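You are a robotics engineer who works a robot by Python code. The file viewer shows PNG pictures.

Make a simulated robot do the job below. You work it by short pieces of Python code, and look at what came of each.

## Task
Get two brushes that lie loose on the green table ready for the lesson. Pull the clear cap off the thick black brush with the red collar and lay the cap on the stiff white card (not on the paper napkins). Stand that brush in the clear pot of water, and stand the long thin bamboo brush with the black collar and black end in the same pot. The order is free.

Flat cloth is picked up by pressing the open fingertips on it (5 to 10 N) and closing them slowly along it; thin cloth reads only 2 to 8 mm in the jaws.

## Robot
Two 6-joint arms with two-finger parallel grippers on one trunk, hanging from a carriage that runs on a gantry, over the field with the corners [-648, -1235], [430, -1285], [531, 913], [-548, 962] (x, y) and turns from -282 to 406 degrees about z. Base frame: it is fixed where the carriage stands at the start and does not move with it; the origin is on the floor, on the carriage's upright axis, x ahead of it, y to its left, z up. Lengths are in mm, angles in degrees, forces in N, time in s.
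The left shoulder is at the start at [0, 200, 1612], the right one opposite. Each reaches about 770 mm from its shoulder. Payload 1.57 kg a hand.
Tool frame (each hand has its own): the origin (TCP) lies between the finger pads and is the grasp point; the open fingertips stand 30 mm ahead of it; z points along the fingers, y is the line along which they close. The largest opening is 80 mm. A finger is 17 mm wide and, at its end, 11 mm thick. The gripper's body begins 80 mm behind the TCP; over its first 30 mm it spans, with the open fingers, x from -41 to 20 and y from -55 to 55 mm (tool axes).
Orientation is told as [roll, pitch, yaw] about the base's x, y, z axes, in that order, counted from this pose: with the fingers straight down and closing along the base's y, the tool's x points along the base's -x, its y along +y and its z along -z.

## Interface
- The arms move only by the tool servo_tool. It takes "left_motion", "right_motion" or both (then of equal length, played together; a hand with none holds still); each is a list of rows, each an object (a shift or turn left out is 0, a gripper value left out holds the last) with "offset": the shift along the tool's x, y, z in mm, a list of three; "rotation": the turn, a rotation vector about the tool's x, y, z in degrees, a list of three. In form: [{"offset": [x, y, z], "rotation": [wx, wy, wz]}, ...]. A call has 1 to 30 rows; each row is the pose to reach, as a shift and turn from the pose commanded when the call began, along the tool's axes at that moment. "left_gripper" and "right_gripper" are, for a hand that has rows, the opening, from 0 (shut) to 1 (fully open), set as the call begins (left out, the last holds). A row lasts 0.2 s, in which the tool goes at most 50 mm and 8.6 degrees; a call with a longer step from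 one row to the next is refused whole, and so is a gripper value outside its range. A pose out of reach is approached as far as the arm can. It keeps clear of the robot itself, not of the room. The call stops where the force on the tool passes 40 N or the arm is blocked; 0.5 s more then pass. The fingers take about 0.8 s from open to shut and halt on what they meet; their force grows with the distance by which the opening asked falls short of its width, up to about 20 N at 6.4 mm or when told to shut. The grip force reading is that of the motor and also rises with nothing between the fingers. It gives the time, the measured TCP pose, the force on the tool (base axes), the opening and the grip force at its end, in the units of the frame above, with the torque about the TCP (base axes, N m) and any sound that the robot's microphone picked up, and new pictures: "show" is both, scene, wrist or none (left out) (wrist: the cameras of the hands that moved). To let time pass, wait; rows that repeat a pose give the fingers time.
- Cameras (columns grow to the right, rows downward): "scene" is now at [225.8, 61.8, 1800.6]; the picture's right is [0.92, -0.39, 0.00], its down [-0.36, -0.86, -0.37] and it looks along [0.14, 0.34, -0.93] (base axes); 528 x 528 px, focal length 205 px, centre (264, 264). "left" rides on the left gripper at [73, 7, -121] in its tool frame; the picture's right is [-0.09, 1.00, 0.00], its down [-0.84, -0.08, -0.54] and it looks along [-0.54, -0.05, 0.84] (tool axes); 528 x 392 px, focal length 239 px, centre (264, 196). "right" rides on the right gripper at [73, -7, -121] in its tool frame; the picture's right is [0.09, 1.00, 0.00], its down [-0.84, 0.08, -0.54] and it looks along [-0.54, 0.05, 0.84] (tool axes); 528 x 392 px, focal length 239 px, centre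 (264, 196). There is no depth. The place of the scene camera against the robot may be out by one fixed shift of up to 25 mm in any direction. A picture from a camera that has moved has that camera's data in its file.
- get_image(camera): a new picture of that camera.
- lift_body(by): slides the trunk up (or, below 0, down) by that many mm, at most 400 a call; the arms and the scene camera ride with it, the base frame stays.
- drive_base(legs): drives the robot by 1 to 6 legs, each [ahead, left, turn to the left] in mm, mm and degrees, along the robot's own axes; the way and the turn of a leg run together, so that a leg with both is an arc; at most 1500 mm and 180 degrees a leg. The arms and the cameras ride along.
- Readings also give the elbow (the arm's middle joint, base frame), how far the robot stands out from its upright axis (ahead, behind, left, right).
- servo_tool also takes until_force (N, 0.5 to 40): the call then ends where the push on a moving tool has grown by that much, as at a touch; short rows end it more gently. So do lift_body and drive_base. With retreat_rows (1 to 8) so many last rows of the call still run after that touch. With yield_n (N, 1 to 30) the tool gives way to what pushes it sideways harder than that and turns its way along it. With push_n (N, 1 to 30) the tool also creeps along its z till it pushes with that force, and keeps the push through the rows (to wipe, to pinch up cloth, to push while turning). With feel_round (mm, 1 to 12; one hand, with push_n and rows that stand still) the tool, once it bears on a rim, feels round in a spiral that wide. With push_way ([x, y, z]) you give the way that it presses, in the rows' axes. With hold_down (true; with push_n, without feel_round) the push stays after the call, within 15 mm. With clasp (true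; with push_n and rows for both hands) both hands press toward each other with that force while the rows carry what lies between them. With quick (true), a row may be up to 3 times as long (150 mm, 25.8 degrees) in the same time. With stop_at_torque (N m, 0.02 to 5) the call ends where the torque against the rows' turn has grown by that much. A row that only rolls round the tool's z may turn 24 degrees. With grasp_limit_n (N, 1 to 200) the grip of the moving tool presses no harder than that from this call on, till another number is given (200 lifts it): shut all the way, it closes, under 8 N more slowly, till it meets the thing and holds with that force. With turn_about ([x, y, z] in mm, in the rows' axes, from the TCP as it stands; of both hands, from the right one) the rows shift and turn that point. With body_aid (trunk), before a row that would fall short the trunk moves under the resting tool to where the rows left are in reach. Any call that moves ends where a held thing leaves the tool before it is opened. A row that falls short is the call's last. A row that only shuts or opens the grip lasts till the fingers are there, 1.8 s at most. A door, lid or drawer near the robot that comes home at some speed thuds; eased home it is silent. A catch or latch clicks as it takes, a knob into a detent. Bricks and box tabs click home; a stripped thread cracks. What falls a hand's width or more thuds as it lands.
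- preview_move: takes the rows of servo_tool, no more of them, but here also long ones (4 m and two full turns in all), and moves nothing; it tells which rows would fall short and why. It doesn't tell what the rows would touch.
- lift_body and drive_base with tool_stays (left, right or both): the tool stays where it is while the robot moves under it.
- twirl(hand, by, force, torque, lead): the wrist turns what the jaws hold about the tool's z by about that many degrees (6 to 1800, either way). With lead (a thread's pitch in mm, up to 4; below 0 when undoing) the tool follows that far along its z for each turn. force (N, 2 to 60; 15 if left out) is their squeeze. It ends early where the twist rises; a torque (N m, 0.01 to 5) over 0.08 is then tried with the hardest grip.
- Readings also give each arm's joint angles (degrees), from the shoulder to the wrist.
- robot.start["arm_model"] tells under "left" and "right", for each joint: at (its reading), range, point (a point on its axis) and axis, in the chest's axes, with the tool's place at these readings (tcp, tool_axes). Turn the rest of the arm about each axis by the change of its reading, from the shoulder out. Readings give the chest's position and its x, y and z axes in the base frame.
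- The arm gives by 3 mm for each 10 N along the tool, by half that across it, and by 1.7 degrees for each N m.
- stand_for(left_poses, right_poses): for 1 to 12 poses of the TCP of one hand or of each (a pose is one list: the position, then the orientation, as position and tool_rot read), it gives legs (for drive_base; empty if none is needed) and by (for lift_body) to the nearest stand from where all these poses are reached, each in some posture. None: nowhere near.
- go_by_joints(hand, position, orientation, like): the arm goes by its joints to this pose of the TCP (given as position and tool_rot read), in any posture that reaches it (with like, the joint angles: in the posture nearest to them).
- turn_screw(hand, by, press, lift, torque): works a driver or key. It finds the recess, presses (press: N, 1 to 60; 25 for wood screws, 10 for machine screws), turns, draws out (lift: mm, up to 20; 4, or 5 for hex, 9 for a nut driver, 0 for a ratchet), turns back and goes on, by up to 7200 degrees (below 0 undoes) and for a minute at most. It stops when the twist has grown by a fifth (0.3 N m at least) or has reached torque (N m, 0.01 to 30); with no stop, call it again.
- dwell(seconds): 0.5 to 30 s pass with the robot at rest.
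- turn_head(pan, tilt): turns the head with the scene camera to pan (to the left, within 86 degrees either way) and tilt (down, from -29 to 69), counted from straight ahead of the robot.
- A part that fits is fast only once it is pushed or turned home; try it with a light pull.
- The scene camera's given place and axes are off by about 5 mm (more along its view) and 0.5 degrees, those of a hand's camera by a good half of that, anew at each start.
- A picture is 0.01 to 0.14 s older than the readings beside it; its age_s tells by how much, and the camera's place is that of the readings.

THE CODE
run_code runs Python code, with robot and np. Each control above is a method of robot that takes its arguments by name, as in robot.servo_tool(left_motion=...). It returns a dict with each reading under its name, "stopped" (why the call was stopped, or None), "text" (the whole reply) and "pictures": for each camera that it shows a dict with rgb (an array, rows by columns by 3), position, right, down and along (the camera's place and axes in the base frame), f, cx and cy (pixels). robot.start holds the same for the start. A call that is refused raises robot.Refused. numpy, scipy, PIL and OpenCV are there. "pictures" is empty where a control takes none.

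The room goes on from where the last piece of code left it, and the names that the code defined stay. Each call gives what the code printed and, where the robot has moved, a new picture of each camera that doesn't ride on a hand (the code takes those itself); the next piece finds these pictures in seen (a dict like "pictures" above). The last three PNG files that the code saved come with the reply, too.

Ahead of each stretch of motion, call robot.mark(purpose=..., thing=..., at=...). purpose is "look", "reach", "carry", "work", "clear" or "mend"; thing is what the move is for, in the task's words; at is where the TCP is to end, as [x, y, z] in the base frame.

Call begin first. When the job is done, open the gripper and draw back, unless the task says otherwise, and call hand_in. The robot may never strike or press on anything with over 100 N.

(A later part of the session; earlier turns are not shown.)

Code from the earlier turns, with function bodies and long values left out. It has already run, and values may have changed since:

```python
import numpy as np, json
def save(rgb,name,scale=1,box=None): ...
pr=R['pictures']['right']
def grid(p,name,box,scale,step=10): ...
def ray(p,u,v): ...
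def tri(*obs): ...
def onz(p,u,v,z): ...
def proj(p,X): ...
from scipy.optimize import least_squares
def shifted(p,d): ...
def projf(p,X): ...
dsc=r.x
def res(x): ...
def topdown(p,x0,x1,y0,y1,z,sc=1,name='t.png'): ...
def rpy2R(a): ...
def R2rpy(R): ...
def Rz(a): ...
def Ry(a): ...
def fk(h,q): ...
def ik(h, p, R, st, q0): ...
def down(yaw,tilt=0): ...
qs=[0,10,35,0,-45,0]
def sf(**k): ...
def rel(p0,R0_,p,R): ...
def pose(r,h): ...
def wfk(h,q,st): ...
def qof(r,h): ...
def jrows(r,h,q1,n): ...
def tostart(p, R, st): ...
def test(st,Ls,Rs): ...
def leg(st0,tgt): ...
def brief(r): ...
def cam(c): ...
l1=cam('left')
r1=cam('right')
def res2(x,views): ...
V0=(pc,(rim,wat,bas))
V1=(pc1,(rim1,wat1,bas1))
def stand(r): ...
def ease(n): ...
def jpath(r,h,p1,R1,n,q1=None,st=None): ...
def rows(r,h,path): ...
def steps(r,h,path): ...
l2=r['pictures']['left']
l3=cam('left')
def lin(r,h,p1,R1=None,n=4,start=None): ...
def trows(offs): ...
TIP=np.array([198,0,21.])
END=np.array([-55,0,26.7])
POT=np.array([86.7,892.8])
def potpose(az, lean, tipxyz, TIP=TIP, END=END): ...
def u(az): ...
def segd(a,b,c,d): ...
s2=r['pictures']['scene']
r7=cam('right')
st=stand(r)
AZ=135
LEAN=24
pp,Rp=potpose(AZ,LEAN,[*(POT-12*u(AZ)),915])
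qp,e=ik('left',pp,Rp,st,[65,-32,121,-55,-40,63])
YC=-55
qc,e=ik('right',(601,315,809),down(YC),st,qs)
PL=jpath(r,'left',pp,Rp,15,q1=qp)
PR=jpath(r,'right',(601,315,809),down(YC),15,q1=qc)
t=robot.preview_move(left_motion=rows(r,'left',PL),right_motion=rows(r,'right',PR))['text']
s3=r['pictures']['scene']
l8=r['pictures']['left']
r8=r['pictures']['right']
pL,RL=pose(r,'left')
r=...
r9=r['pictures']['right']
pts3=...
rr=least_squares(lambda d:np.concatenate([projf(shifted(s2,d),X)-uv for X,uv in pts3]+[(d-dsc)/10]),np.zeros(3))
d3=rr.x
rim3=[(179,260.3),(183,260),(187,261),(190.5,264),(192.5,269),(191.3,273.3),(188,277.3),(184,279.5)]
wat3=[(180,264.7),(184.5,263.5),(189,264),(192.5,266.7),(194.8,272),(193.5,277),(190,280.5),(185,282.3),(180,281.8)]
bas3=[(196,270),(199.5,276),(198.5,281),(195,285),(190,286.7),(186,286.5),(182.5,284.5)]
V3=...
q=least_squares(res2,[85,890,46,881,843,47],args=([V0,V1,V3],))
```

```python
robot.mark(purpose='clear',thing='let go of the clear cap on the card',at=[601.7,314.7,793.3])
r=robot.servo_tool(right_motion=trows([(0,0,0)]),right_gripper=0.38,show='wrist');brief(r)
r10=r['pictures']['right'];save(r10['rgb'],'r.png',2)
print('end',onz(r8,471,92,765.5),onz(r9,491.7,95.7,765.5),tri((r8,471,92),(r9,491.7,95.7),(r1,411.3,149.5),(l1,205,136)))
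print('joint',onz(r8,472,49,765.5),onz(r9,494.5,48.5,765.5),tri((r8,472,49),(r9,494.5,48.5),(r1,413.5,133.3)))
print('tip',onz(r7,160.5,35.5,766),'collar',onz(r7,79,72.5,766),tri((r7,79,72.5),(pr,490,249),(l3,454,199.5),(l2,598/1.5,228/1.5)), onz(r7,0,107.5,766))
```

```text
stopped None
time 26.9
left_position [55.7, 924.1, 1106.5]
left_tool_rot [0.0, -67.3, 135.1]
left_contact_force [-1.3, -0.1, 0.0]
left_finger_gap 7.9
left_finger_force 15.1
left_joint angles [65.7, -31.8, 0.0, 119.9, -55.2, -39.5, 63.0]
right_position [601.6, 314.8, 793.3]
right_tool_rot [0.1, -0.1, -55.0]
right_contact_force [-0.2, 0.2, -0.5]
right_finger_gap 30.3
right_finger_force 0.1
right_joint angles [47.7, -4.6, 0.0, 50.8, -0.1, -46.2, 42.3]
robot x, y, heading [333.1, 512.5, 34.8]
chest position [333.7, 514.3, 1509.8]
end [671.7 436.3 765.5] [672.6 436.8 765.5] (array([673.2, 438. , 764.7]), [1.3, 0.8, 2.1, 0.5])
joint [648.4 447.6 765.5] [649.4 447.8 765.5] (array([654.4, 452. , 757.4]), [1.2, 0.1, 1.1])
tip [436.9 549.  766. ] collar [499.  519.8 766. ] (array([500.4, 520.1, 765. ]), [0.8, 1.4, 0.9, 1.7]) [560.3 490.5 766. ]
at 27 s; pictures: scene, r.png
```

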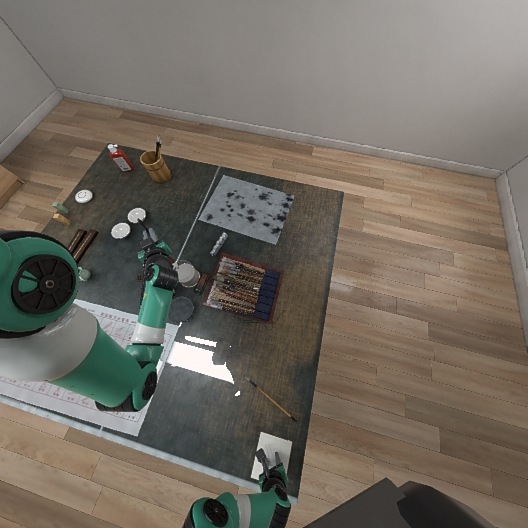

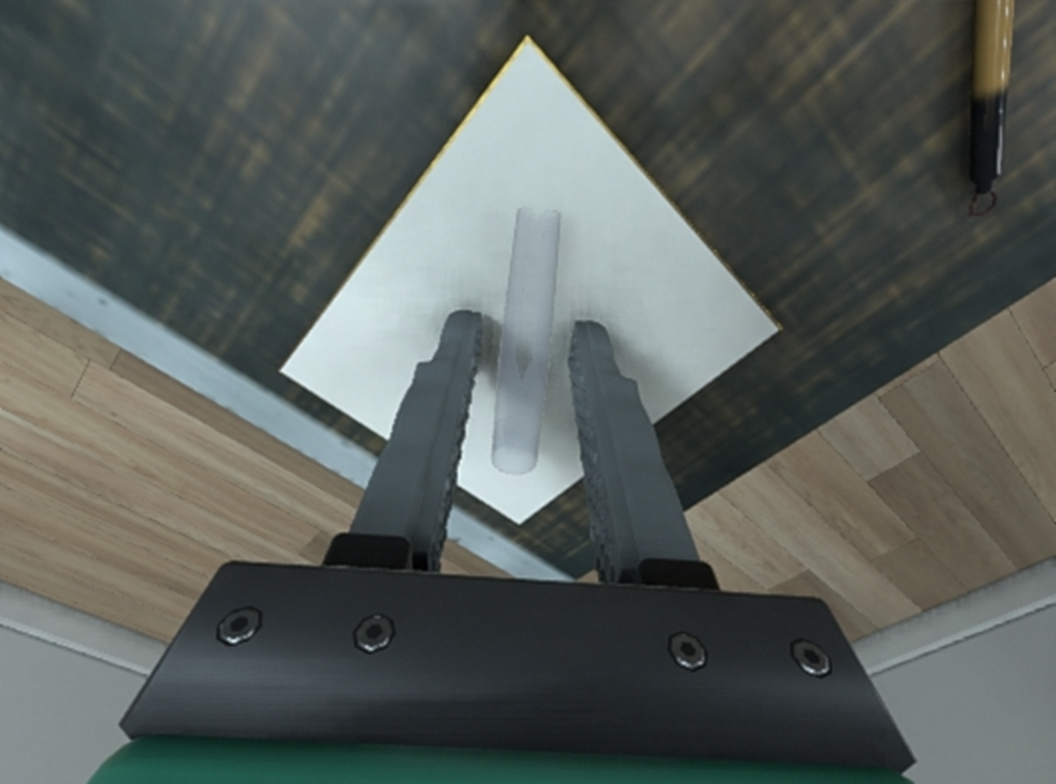

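```python
st=stand(r)
btip=np.array([437,548.8]);bend=np.array([672.6,437.3]);bd=(bend-btip)/np.linalg.norm(bend-btip);YB=float(np.degrees(np.arctan2(bd[1],bd[0])));gB=btip+bd*198;print(YB,gB,np.linalg.norm(bend-btip))
p0,R_=pose(r,'right');sh=np.array(st[:2])+200*u(st[2]-90)
def tiltout(p,yaw,t):
    d=np.array(p[:2])-sh;az=np.degrees(np.arctan2(d[1],d[0]));return Rz(az)@Ry(-t)@Rz(-az)@down(yaw)
PR=[]
for f,z,tl in [(0,801,0),(0,812,1),(0.0,822,4),(0.06,830,7),(0.2,833,8),(0.4,832,8),(0.6,828,6),(0.78,822,4),(0.91,816,2),(0.98,811,.5),(1,808,0)]:
    p=np.r_[p0[:2]+(gB-p0[:2])*f,z];PR.append((p,tiltout(p,YC+(YB-YC)*f,tl)))
q0=qof(r,'right')
for p,R in PR: q0,e=ik('right',p,R,st,q0);print(p.round(),q0,e)
print(steps(r,'right',PR));t=robot.preview_move(right_motion=rows(r,'right',PR))['text'];print(t)
if 'every row' in t:
    robot.mark(purpose='reach',thing='long thin bamboo brush',at=[float(gB[0]),float(gB[1]),792])
    r=robot.servo_tool(right_motion=rows(r,'right',PR),show='wrist');brief(r)
    r11=r['pictures']['right'];save(r11['rgb'],'r.png',2);grid(r11,'a.png',(200,0,330,240),5)
```

```text
-25.32631025521653 [615.96946985 464.10095124] 260.6522779489947
[602. 315. 801.] [ 47.8  -5.9  55.1  -0.  -49.2  42. ] 0.0
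[602. 315. 812.] [ 47.8  -8.8  61.8   0.  -51.9  42. ] 0.0
[602. 315. 822.] [ 47.8 -12.5  68.1   0.  -51.6  42. ] 0.0
[602. 324. 830.] [ 44.6 -15.7  72.8   0.  -50.1  43.4] 0.0
[604. 345. 833.] [ 36.9 -16.7  74.3   0.  -49.6  46.9] 0.0
[607. 375. 832.] [ 26.2 -15.8  73.3   0.  -49.5  51.7] 0.0
[610. 404. 828.] [ 16.5 -12.4  69.7   0.  -51.4  55.5] 0.0
[613. 431. 822.] [  8.7  -7.9  64.1   0.  -52.2  57.9] 0.0
[615. 451. 816.] [  3.8  -3.3  57.6   0.  -52.2  59. ] 0.0
[616. 461. 811.] [  1.4   0.2  51.8   0.  -51.5  59.3] 0.0
[616. 464. 808.] [  0.8   1.7  48.9  -0.  -50.6  59.4] 0.0
(np.float64(30.3), np.float64(6.3))
every row is in reach
stopped None
time 29.6
left_position [55.8, 924.0, 1106.5]
left_tool_rot [0.0, -67.3, 135.1]
left_contact_force [0.1, -1.0, -0.8]
left_finger_gap 7.9
left_finger_force 15.0
left_joint angles [65.7, -31.8, 0.0, 119.9, -55.2, -39.5, 62.9]
right_position [614.6, 463.2, 810.2]
right_tool_rot [-0.2, 0.0, -25.2]
right_contact_force [0.3, 0.1, 0.1]
right_finger_gap 30.3
right_finger_force 0.1
right_joint angles [0.6, 1.0, 0.0, 50.7, 0.0, -51.8, 59.6]
robot x, y, heading [333.1, 512.5, 34.8]
chest position [333.7, 514.3, 1509.8]
at 30 s; pictures: scene, r.png, a.png
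```

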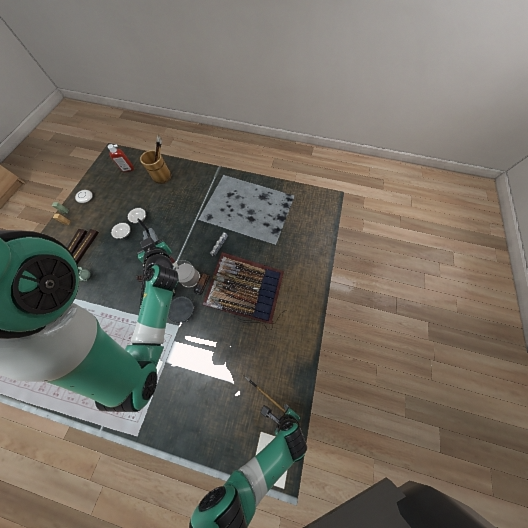

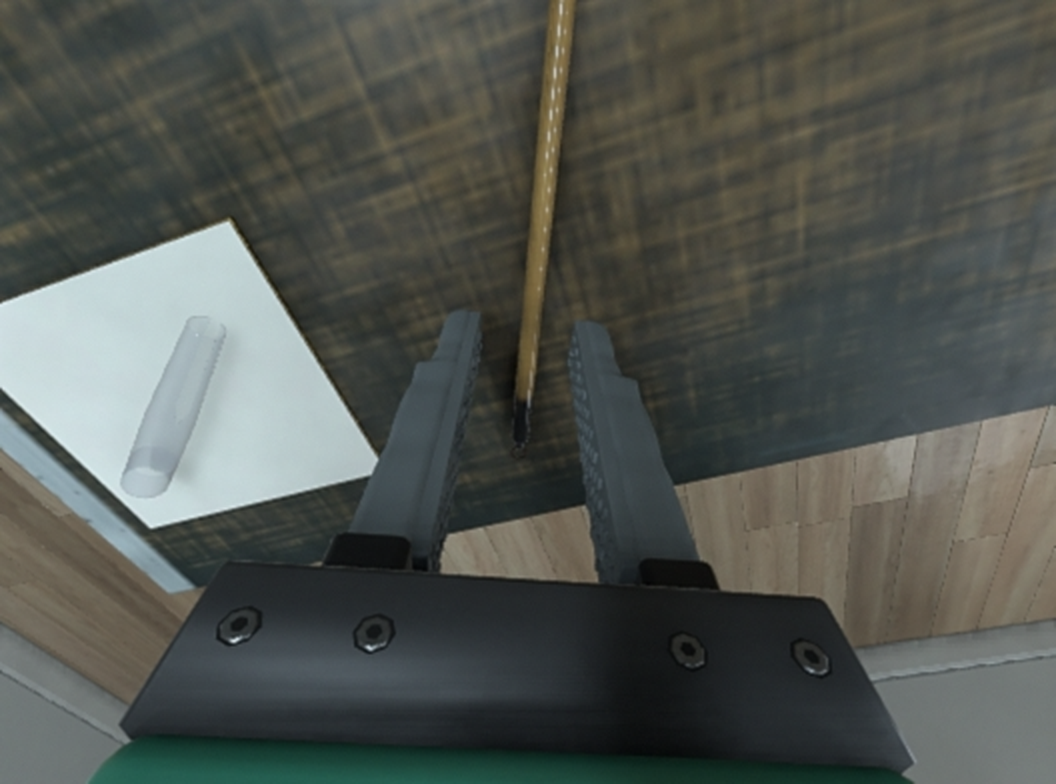

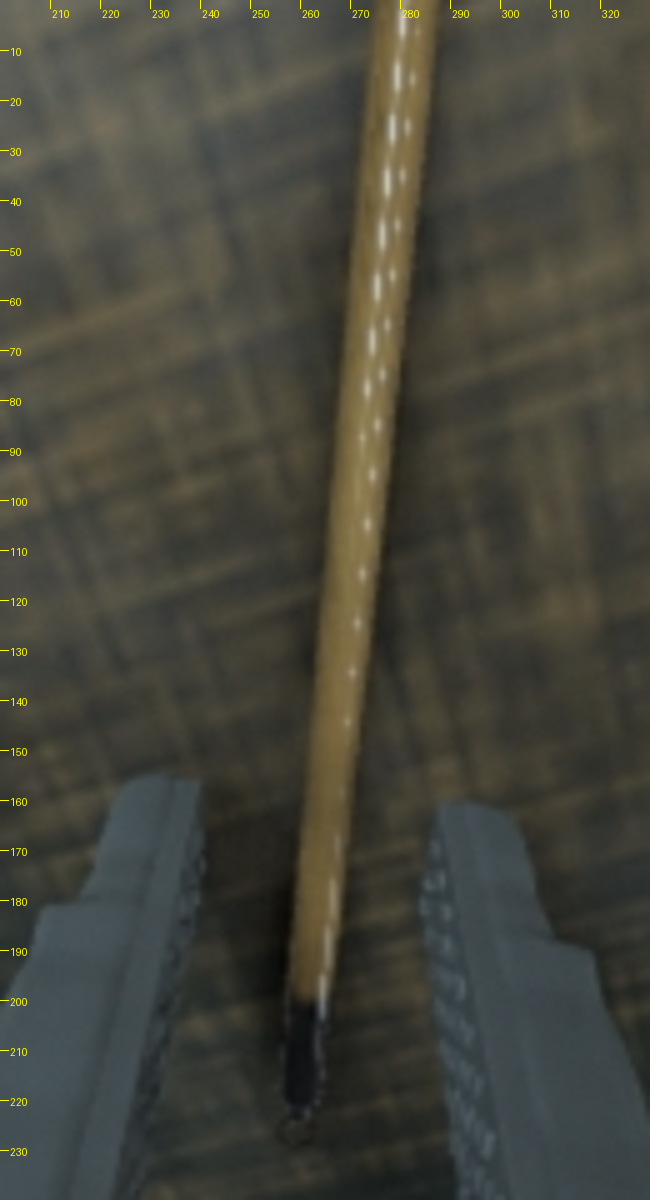

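```python
p0,R_=pose(r,'right')
Y=[]
for uv in [(281,0),(271.3,100),(265.5,160),(260,221)]:
    X=R_.T@(onz(r11,*uv,765)-p0);print(uv,X.round(1));Y.append(X)
dy=float(np.polyfit([x[0] for x in Y],[x[1] for x in Y],1)[1])-0.3;print(dy)
assert abs(dy)<5
r=robot.servo_tool(right_motion=trows([(0,dy*.5,4.5),(0,dy*.9,9),(0,dy,13),(0,dy,15.5),(0,dy,17.3)]),until_force=3);brief(r)
r12=cam('right');grid(r12,'a.png',(200,0,330,250),4)
```

```text
(281, 0) [93.   1.7 45.2]
(271.3, 100) [41.8  1.9 45.2]
(265.5, 160) [-1.   2.3 45.2]
(260, 221) [-59.6   2.9  45.2]
2.0465086498138314
stopped None
time 31.1
left_position [55.8, 924.1, 1106.5]
left_tool_rot [0.0, -67.3, 135.1]
left_contact_force [0.1, 0.5, 0.3]
left_finger_gap 7.9
left_finger_force 15.4
left_joint angles [65.7, -31.8, 0.0, 119.9, -55.2, -39.5, 62.9]
right_position [615.0, 466.5, 791.8]
right_tool_rot [-0.2, 0.0, -25.2]
right_contact_force [-0.3, 1.2, 0.5]
right_finger_gap 30.3
right_finger_force 0.1
right_joint angles [0.0, 7.4, 0.0, 34.7, 0.1, -42.3, 60.1]
robot x, y, heading [333.1, 512.5, 34.8]
chest position [333.7, 514.3, 1509.8]
at 31 s; pictures: scene, a.png
```

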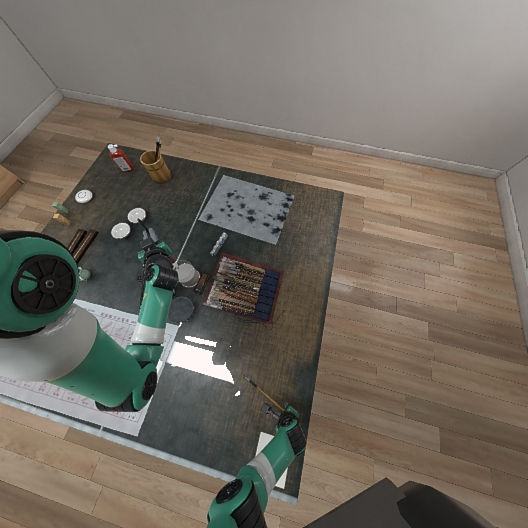

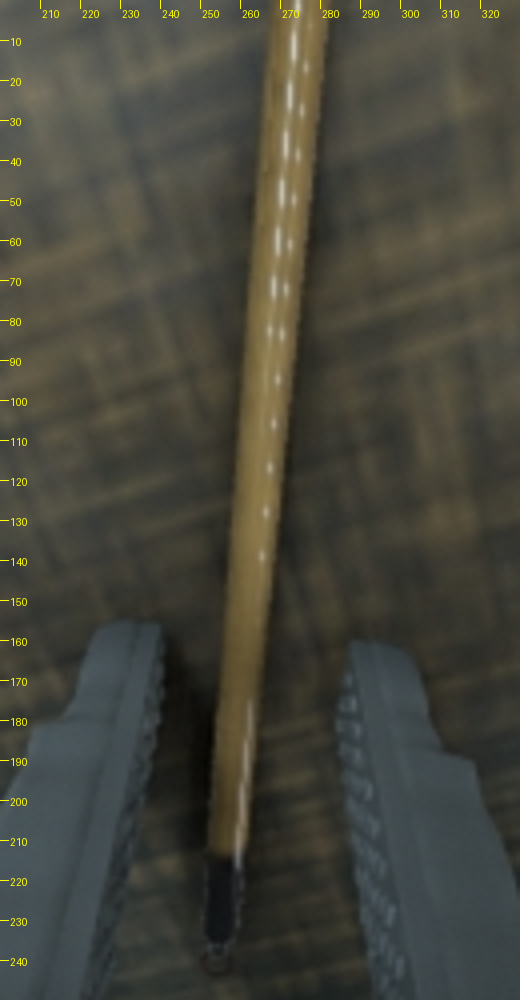

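```python
r=robot.servo_tool(right_motion=trows([(0,-1.2,0.3)]),right_gripper=0,grasp_limit_n=15,show='wrist');brief(r)
r13=r['pictures']['right'];grid(r13,'a.png',(200,0,330,250),4)
rgB=r
POT=np.array([85.,892.]);ZR=875
st=stand(r);pL,RL=pose(r,'left');tip0=pL+RL@TIP;print(tip0)
# tip path: down through the middle, drifting to the near side as the shaft nears the far rim
side=u(AZ+90)
PL=[];q0=qof(r,'left')
for z,a,ln in [(905,-12,24),(888,-12,24),(868,-12,24),(847,-13,24),(827,-14,24.3),(809,-16,24.8),(795,-17.5,25.3),(785,-19,25.7),(779,-20,26)]:
    p,R=potpose(AZ,ln,[*(POT+a*u(AZ)+4*side),z]);PL.append((p,R));q0,e=ik('left',p,R,st,q0)
    print(z,p.round(),q0,e,'shaft at rim',round(a+max(ZR-z,0)*np.tan(np.radians(ln)),1),'cam',(p+R@[73,7,-121]).round())
print(steps(r,'left',PL));print(robot.preview_move(left_motion=rows(r,'left',PL))['text'])
```

```text
stopped None
time 32.1
left_position [55.7, 924.0, 1106.5]
left_tool_rot [0.0, -67.3, 135.1]
left_contact_force [-0.6, -0.4, -0.5]
left_finger_gap 7.9
left_finger_force 14.9
left_joint angles [65.7, -31.8, 0.0, 119.9, -55.2, -39.5, 63.0]
right_position [616.0, 464.9, 790.7]
right_tool_rot [-0.2, 0.1, -25.2]
right_contact_force [0.0, 0.4, 0.1]
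right_finger_gap 6.6
right_finger_force 10.0
right_joint angles [0.2, 7.5, 0.0, 34.1, 0.1, -41.8, 59.9]
robot x, y, heading [333.1, 512.5, 34.8]
chest position [333.7, 514.3, 1509.8]
[ 96.10093934 883.73984098 915.7334314 ]
905 [  50.  921. 1096.] [ 68.5 -32.1 117.3 -56.6 -35.5  64.5] 0.0 shaft at rim -12.0 cam [ 144.  817. 1075.]
888 [  50.  921. 1079.] [ 68.5 -31.3 112.7 -61.3 -33.5  70.2] 0.0 shaft at rim -12.0 cam [ 144.  817. 1058.]
868 [  50.  921. 1059.] [ 68.5 -30.1 107.1 -67.6 -31.6  77.6] 0.0 shaft at rim -8.9 cam [ 144.  817. 1038.]
847 [  51.  920. 1038.] [ 68.2 -28.6 100.9 -75.1 -30.4  86.5] 0.0 shaft at rim -0.5 cam [ 145.  817. 1017.]
827 [  51.  920. 1017.] [ 68.3 -26.9  94.8 -81.9 -29.4  94.4] 0.0 shaft at rim 7.7 cam [145. 816. 998.]
809 [ 51. 920. 999.] [ 68.4 -25.1  89.2 -87.8 -28.9 101.4] 0.0 shaft at rim 14.5 cam [145. 816. 980.]
795 [ 51. 920. 984.] [ 68.7 -23.5  84.6 -92.4 -28.5 106.7] 0.0 shaft at rim 20.3 cam [145. 816. 967.]
785 [ 51. 920. 974.] [ 68.9 -22.3  81.2 -95.8 -28.4 110.7] 0.0 shaft at rim 24.3 cam [146. 816. 958.]
779 [ 51. 920. 968.] [ 69.  -21.6  79.2 -97.7 -28.3 112.9] 0.0 shaft at rim 26.8 cam [146. 816. 952.]
(np.float64(21.0), np.float64(0.5))
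every row is in reach
at 32 s; pictures: scene, a.png
```

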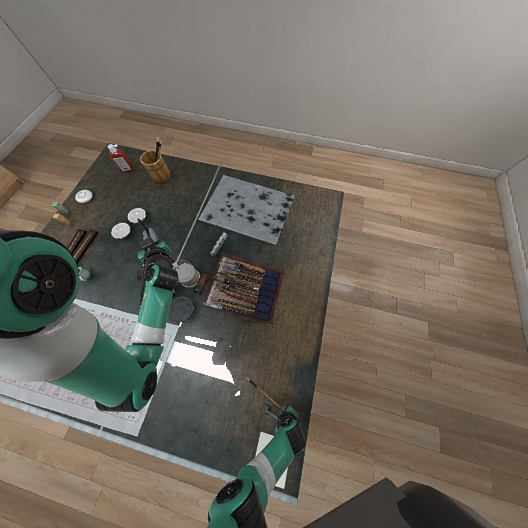

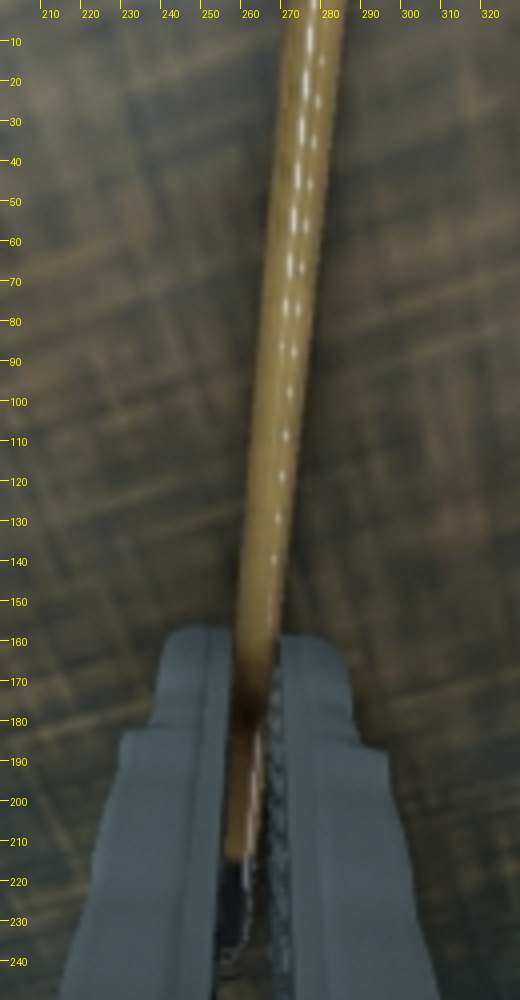

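```python
robot.mark(purpose='carry',thing='stand the thick black brush in the clear pot of water',at=[51,920,955])
r=robot.servo_tool(left_motion=rows(r,'left',PL),show='both');brief(r);print(r['left_moment'])
pL,RL=pose(r,'left');print('tip',pL+RL@TIP)
s4=r['pictures']['scene'];l9=r['pictures']['left'];save(l9['rgb'],'l.png',2);grid(s4,'s.png',(130,210,250,330),9)
```

```text
stopped None
time 34.5
left_position [52.4, 920.3, 967.6]
left_tool_rot [-0.3, -65.4, 135.4]
left_contact_force [-0.5, -0.5, 0.6]
left_finger_gap 7.9
left_finger_force 15.0
left_joint angles [69.1, -21.3, 0.0, 78.9, -97.8, -28.3, 113.2]
right_position [616.0, 464.9, 790.8]
right_tool_rot [-0.2, 0.1, -25.2]
right_contact_force [-0.5, 0.2, 0.6]
right_finger_gap 5.7
right_finger_force 18.5
right_joint angles [0.1, 7.5, 0.0, 34.1, 0.1, -41.8, 59.9]
robot x, y, heading [333.1, 512.5, 34.8]
chest position [333.7, 514.3, 1509.8]
[0.01, 0.03, 0.0]
tip [ 97.56974392 875.91100814 778.8294736 ]
at 34 s; pictures: scene, l.png, s.png
```

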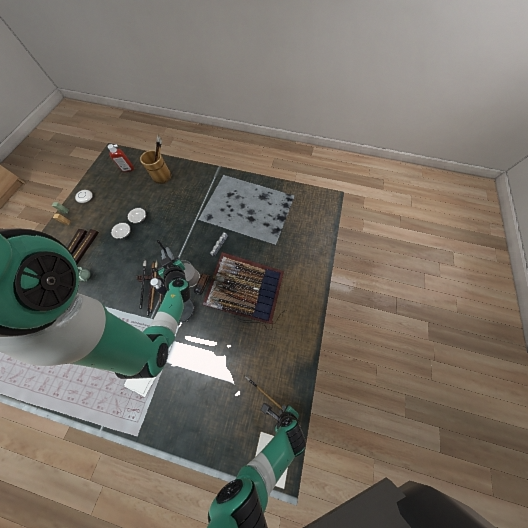

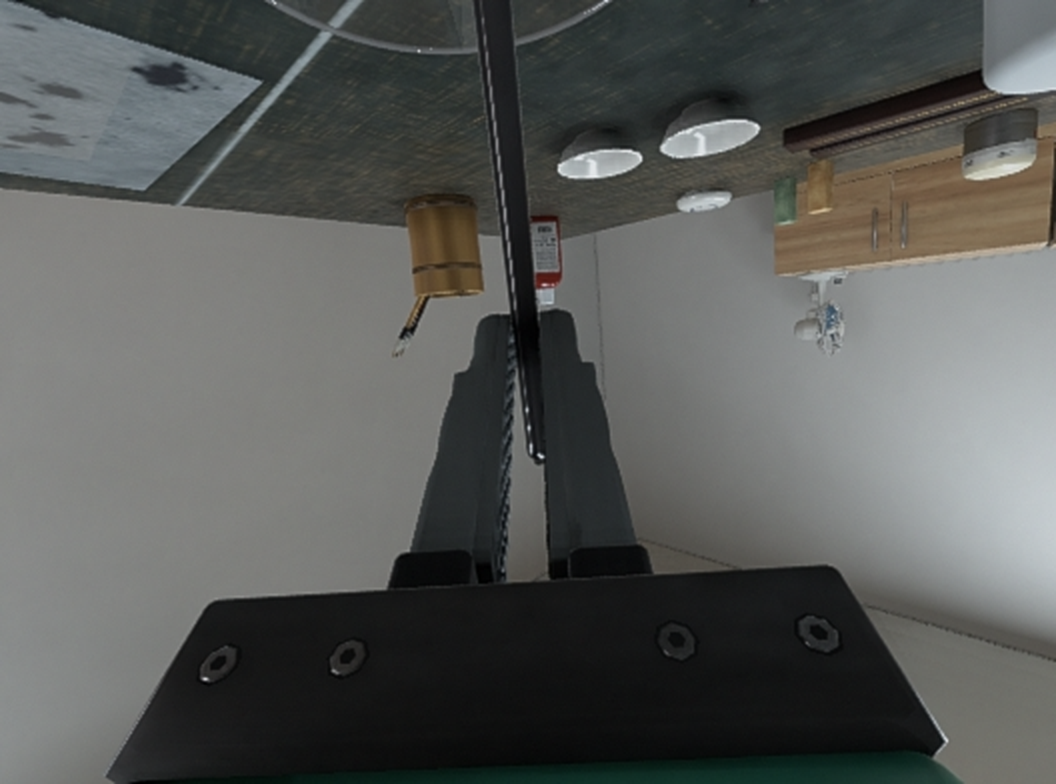

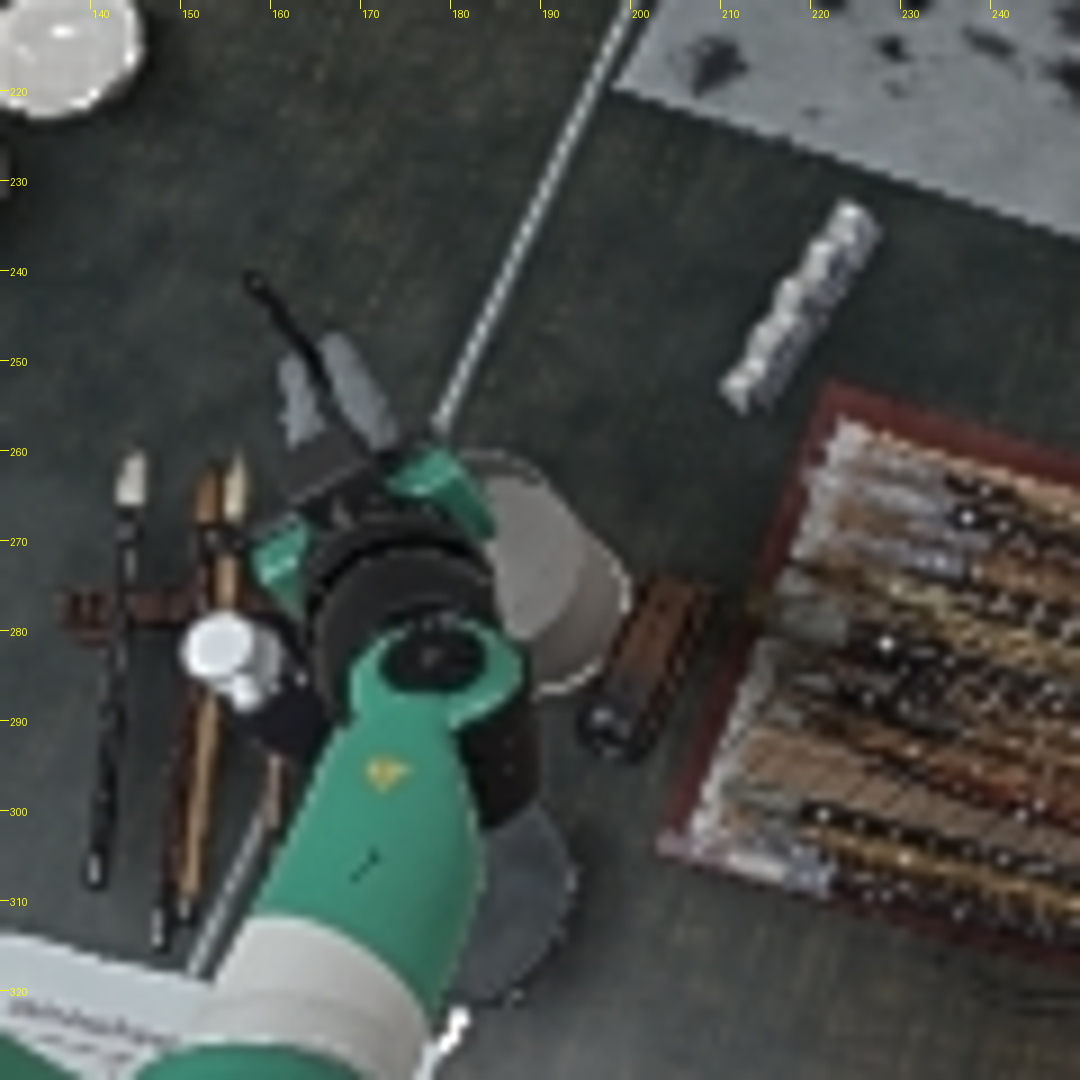

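```python
grid(l9,'a.png',(120,0,330,60),5)
for z in (870,875,880):
    P=np.array([onz(l9,*uv,z)[:2] for uv in [(134,0),(150,11),(170,19),(210,25.5),(236,25),(270,18),(290,9),(305,0)]])
    q=least_squares(lambda c:np.hypot(*(P-c[:2]).T)-47,[85,892]);print(z,q.x.round(1),q.fun.round(1))
```

```text
870 [ 82.4 902.1] [ 0.2  1.3  0.8 -1.1 -1.4 -0.2  0.5  1.5]
875 [ 88.5 893.8] [-0.8  0.7  0.8 -0.4 -0.6 -0.   0.   0.4]
880 [ 94.7 885.5] [-1.7  0.3  0.9  0.3  0.1  0.2 -0.4 -0.5]
at 34 s; pictures: a.png
```

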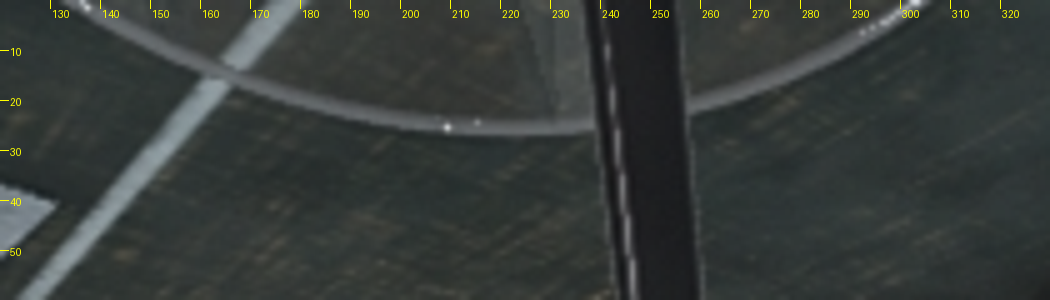

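```python
pL,RL=pose(r,'left')
PL=[(pL+np.r_[1.0*u(AZ)*k/15,-k],RL) for k in (3,6,8.5,11,13,15)]
r=robot.servo_tool(left_motion=rows(r,'left',PL),until_force=1.5,show='wrist');brief(r);print(r['left_moment'])
pL,RL=pose(r,'left');print('tip',pL+RL@TIP)
l10=r['pictures']['left'];save(l10['rgb'],'l.png',2)
```

```text
stopped stopped in row 6 (left hand): the force on the tool changed by as much as was asked; the commanded pose now lies on the row's line, as far along as the tool got
time 36.5
left_position [50.6, 920.8, 954.2]
left_tool_rot [-0.2, -65.4, 135.3]
left_contact_force [-0.3, 0.5, 0.1]
left_finger_gap 7.9
left_finger_force 14.8
left_joint angles [69.3, -19.3, 0.0, 73.4, -104.1, -28.8, 120.2]
right_position [616.0, 464.9, 790.8]
right_tool_rot [-0.2, 0.1, -25.2]
right_contact_force [-0.5, -0.6, 0.1]
right_finger_gap 5.7
right_finger_force 18.5
right_joint angles [0.1, 7.5, 0.0, 34.1, 0.1, -41.9, 59.9]
robot x, y, heading [333.1, 512.5, 34.8]
chest position [333.7, 514.3, 1509.8]
[-0.02, 0.0, -0.03]
tip [ 95.66631789 876.30629009 765.42940703]
at 36 s; pictures: scene, l.png
```

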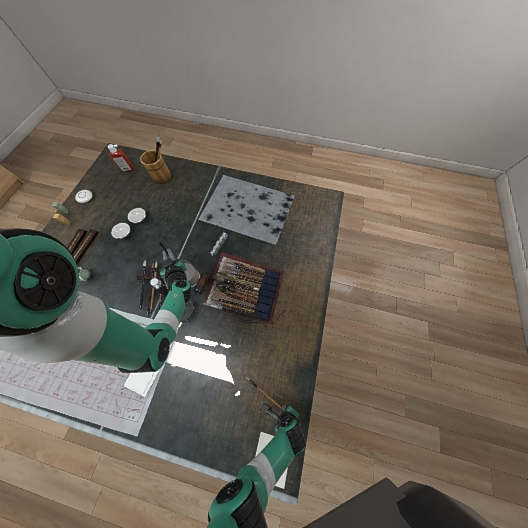

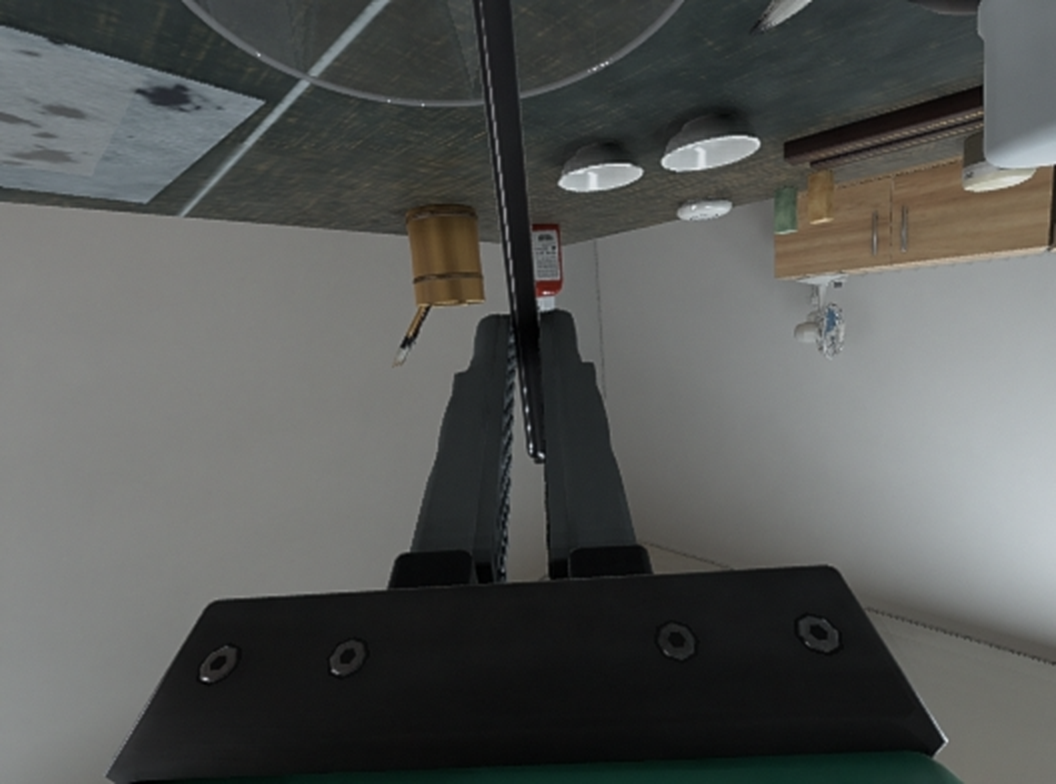

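```python
robot.mark(purpose='clear',thing='let go of the thick black brush in the pot',at=[50.6,920.8,954.2])
r=robot.servo_tool(left_motion=trows([(0,0,0)]),left_gripper=0.4,show='both');brief(r)
l11=r['pictures']['left'];save(l11['rgb'],'l.png',2);s5=r['pictures']['scene'];grid(s5,'s.png',(130,210,250,330),9)
```

```text
stopped None
time 37.0
left_position [50.7, 920.8, 954.1]
left_tool_rot [-0.2, -65.4, 135.3]
left_contact_force [0.1, -0.4, 1.4]
left_finger_gap 32.0
left_finger_force 0.2
left_joint angles [69.3, -19.3, 0.0, 73.4, -104.1, -28.8, 120.2]
right_position [616.0, 464.9, 790.8]
right_tool_rot [-0.2, 0.1, -25.2]
right_contact_force [0.3, 0.6, 0.1]
right_finger_gap 5.7
right_finger_force 18.6
right_joint angles [0.1, 7.5, 0.0, 34.1, 0.1, -41.8, 59.9]
robot x, y, heading [333.1, 512.5, 34.8]
chest position [333.7, 514.3, 1509.8]
at 37 s; pictures: scene, l.png, s.png
```

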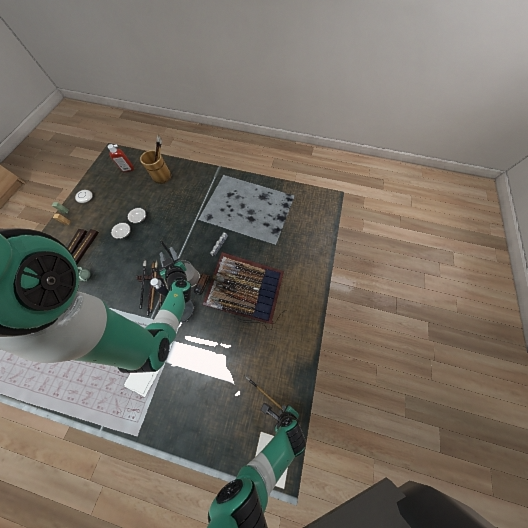

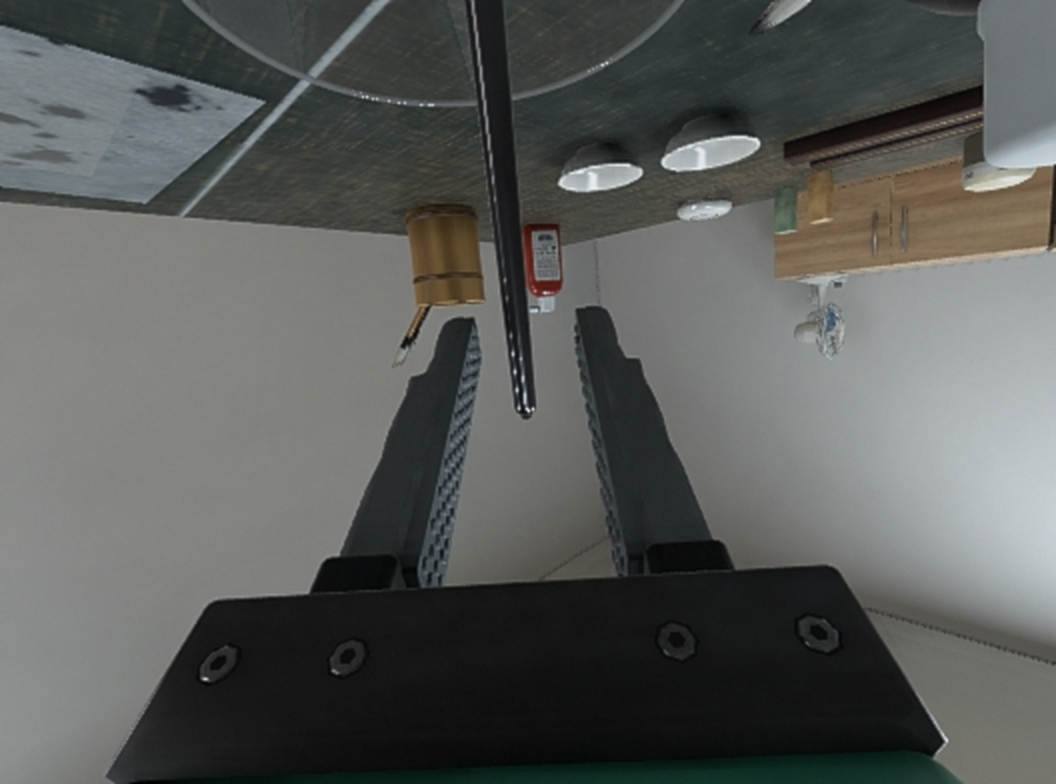

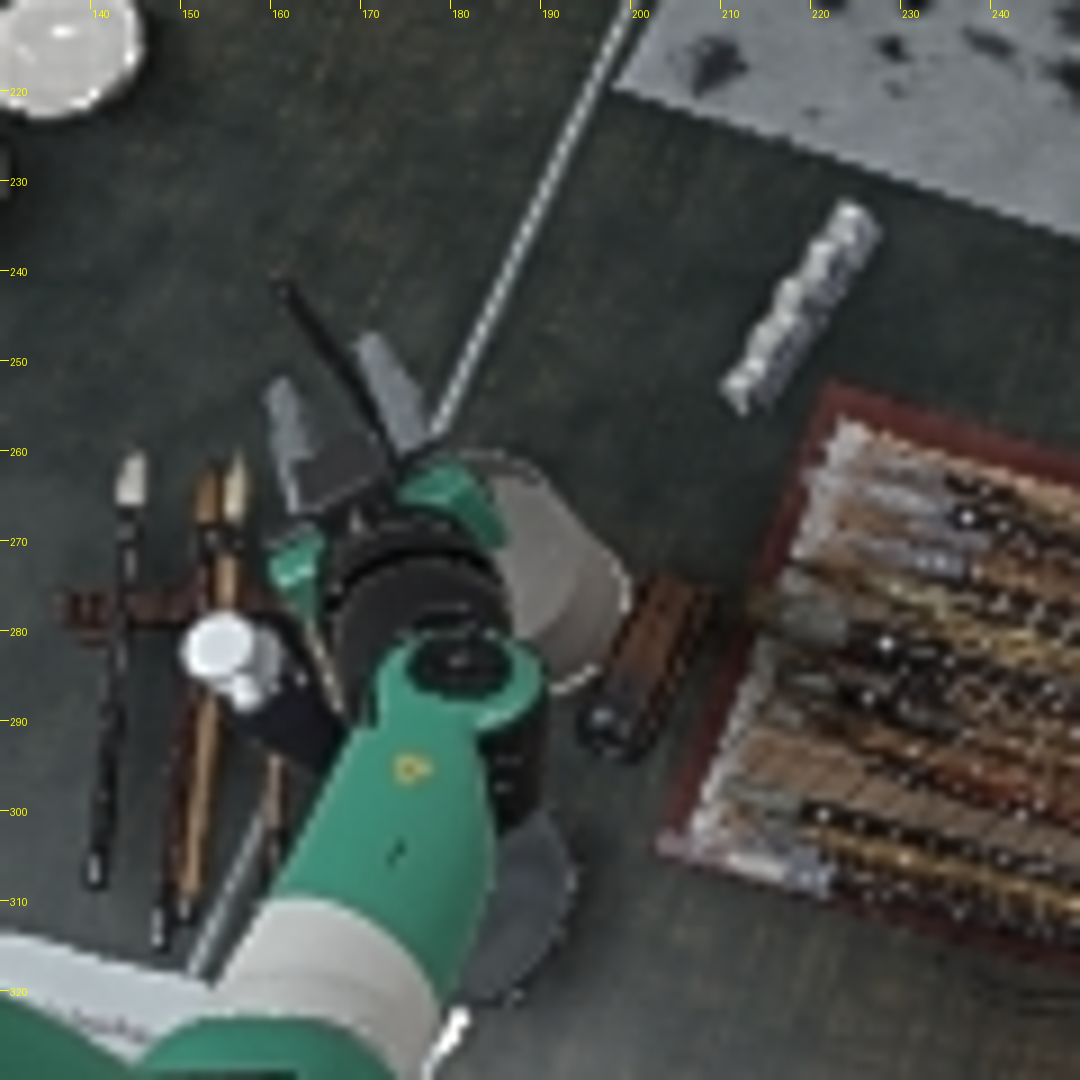

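```python
st=stand(r);pR,RR=pose(r,'right');pL,RL=pose(r,'left')
print(RR.T@(np.r_[btip,765.5]-pR),RR.T@(np.r_[bend,765]-pR))
TIPB=np.array([198,0,25.]);ENDB=np.array([-63,0,26.])
POT=np.array([87.,893.]);AZ2=120;T2=POT+[27,-11]
st3=(76,747,80,st[3]);q0=np.array([-50,-32,120,-55,-39,63.])
for z in (915,850,766):
    p,R=potpose(AZ2,26,[*T2,z],TIPB,ENDB);q0,e=ik('right',p,R,st3,q0);print(z,p.round(),q0,e,'cam',(p+R@[73,-7,-121]).round())
# left: back a little and up
n=13
PL=[(pL+np.r_[-u(135)*18*min(1,t*3.5),150*t],RL) for t in ease(n)]
q0=qof(r,'left')
for p,R in PL[::3]: q0,e=ik('left',p,R,st,q0);print(p.round(),q0,e)
# right: straight up, then by the joints
up=[(pR+[0,0,6],RR),(pR+[0,0,15],RR)]
qa,_=ik('right',*up[-1],st,qof(r,'right'));qb=np.array([-12,-14,114,0,-47,48.])
a0,A0=wfk('right',qa,st)
PR=up+[wfk('right',qa+(qb-qa)*t,st) for t in ease(n-2)]
print(steps(r,'left',PL),steps(r,'right',PR))
for b,B in PR: print(b.round(),'tip',(b+B@TIPB).round(),'end',(b+B@ENDB).round())
print(robot.preview_move(left_motion=rows(r,'left',PL),right_motion=rows(r,'right',PR))['text'])
for t in np.linspace(0,1,6):
    stt=tuple(np.array(st)+(np.array(st3)-st)*t);b,B=wfk('right',qb,stt);a,A=wfk('left',q0,stt);print('drive',(b+B@TIPB).round(),a.round())
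```

```text
[197.64246705  -0.20998394  25.64587929] [-63.00965319  -0.78443835  25.69296132]
915 [  82.  937. 1104.] [-71.1 -32.3 122.2 -47.  -39.5  54.3] 0.0 cam [ 159.  819. 1091.]
850 [  82.  937. 1039.] [-71.  -29.  104.4 -64.  -31.1  75. ] 0.0 cam [ 159.  819. 1026.]
766 [ 82. 937. 955.] [-71.  -20.1  75.6 -99.7 -28.1 115.7] 0.0 cam [159. 819. 942.]
[ 53. 919. 961.] [  68.1  -20.9   76.6 -100.6  -29.5  116.8] 0.0
[ 63. 909. 994.] [ 63.3 -26.8  89.8 -85.8 -33.2 102.5] 0.0
[  63.  908. 1036.] [ 62.8 -31.  103.4 -72.2 -35.5  86.2] 0.0
[  63.  908. 1077.] [ 62.8 -33.8 114.9 -61.5 -39.   72.9] 0.0
[  63.  908. 1104.] [ 62.8 -35.1 122.3 -55.5 -42.1  65. ] 0.0
(np.float64(14.4), np.float64(0.0)) (np.float64(39.5), np.float64(6.6))
[616. 465. 797.] tip [437. 549. 772.] end [673. 438. 771.]
[616. 465. 806.] tip [437. 549. 781.] end [673. 438. 780.]
[628. 476. 814.] tip [448. 557. 784.] end [686. 451. 789.]
[642. 491. 826.] tip [462. 568. 788.] end [703. 469. 804.]
[658. 509. 843.] tip [477. 581. 796.] end [721. 491. 825.]
[673. 529. 866.] tip [494. 596. 809.] end [738. 514. 852.]
[686. 549. 894.] tip [510. 612. 825.] end [753. 538. 885.]
[697. 569. 926.] tip [524. 628. 846.] end [764. 561. 922.]
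[704. 586. 961.] tip [536. 643. 870.] end [772. 581. 962.]
[707. 601. 996.] tip [545. 656. 895.] end [ 775.  598. 1003.]
[ 708.  612. 1030.] tip [551. 668. 920.] end [ 775.  611. 1041.]
[ 707.  620. 1058.] tip [555. 676. 942.] end [ 773.  621. 1074.]
[ 705.  625. 1080.] tip [557. 682. 959.] end [ 771.  626. 1098.]
every row is in reach
drive [557. 682. 959.] [  64.  908. 1104.]
drive [476. 761. 959.] [ -47.  908. 1104.]
drive [391. 836. 959.] [-148.  898. 1104.]
drive [302. 905. 959.] [-241.  882. 1104.]
drive [209. 968. 959.] [-323.  859. 1104.]
drive [ 115. 1024.  959.] [-394.  833. 1104.]
at 37 s; pictures: scene
```

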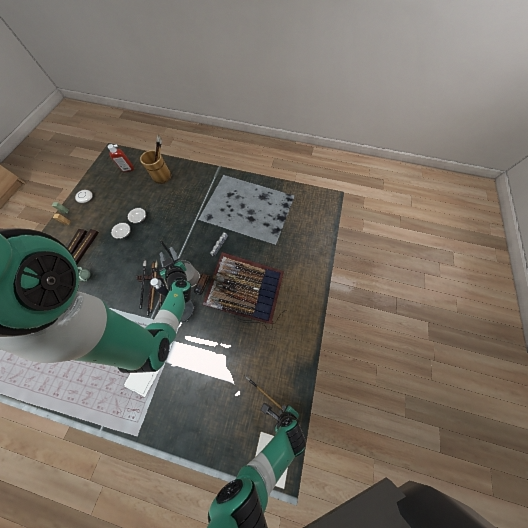

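```python
qb=np.array([-30,-29,123,-30,-44,50.]);n=14
PL=[(pL+np.r_[-u(135)*18*min(1,t*3.5),150*t],RL) for t in ease(n)]
def qmix(t):
    q=qa+(qb-qa)*t;q[1]=qa[1]+(qb[1]-qa[1])*t**1.2;q[3]=qb[3]*t**2;return q
PR=up+[wfk('right',qmix(t),st) for t in ease(n-2)]
print(steps(r,'left',PL),steps(r,'right',PR))
for b,B in PR: print(b.round(),'tip',(b+B@TIPB).round())
t=robot.preview_move(left_motion=rows(r,'left',PL),right_motion=rows(r,'right',PR))['text'];print(t)
b,B=wfk('right',qb,st3);print('tip after drive',b+B@TIPB)
if 'every row' in t and min((b+B@TIPB)[2] for b,B in PR[2:])>778 and steps(r,'right',PR)[1]<8.5:
    robot.mark(purpose='carry',thing='bamboo brush up toward the pot (right hand); the left hand draws back from the black brush',at=[82,937,955])
    r=robot.servo_tool(left_motion=rows(r,'left',PL),right_motion=rows(r,'right',PR),show='both');brief(r)
    s6=r['pictures']['scene'];save(r['pictures']['right']['rgb'],'r.png',2);save(s6['rgb'],'s.png',2)
```

```text
(np.float64(13.3), np.float64(0.0)) (np.float64(33.4), np.float64(7.9))
[616. 465. 797.] tip [437. 549. 772.]
[616. 465. 806.] tip [437. 549. 781.]
[627. 480. 814.] tip [446. 558. 783.]
[637. 496. 825.] tip [455. 567. 787.]
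[645. 514. 840.] tip [461. 574. 791.]
[651. 531. 859.] tip [467. 580. 797.]
[654. 546. 882.] tip [473. 582. 806.]
[654. 559. 909.] tip [480. 582. 816.]
[653. 569. 940.] tip [488. 580. 829.]
[651. 576. 972.] tip [498. 576. 844.]
[ 649.  580. 1005.] tip [511. 572. 861.]
[ 646.  581. 1037.] tip [524. 567. 880.]
[ 644.  581. 1066.] tip [537. 563. 898.]
[ 642.  580. 1088.] tip [548. 560. 913.]
every row is in reach
tip after drive [194.47437047 930.68402595 913.35136282]
stopped None
time 40.4
left_position [63.2, 910.5, 1102.9]
left_tool_rot [-0.2, -65.3, 135.3]
left_contact_force [0.6, 0.3, -0.5]
left_finger_gap 32.0
left_finger_force 0.0
left_joint angles [63.3, -34.7, 0.0, 122.1, -54.7, -42.0, 64.1]
right_position [641.1, 582.2, 1087.8]
right_tool_rot [19.2, -54.3, 16.7]
right_contact_force [-0.3, -0.2, 0.2]
right_finger_gap 5.7
right_finger_force 19.0
right_joint angles [-31.1, -28.5, 0.0, 122.9, -31.0, -45.1, 51.4]
robot x, y, heading [333.1, 512.5, 34.8]
chest position [333.7, 514.3, 1509.8]
at 40 s; pictures: scene, r.png, s.png
```

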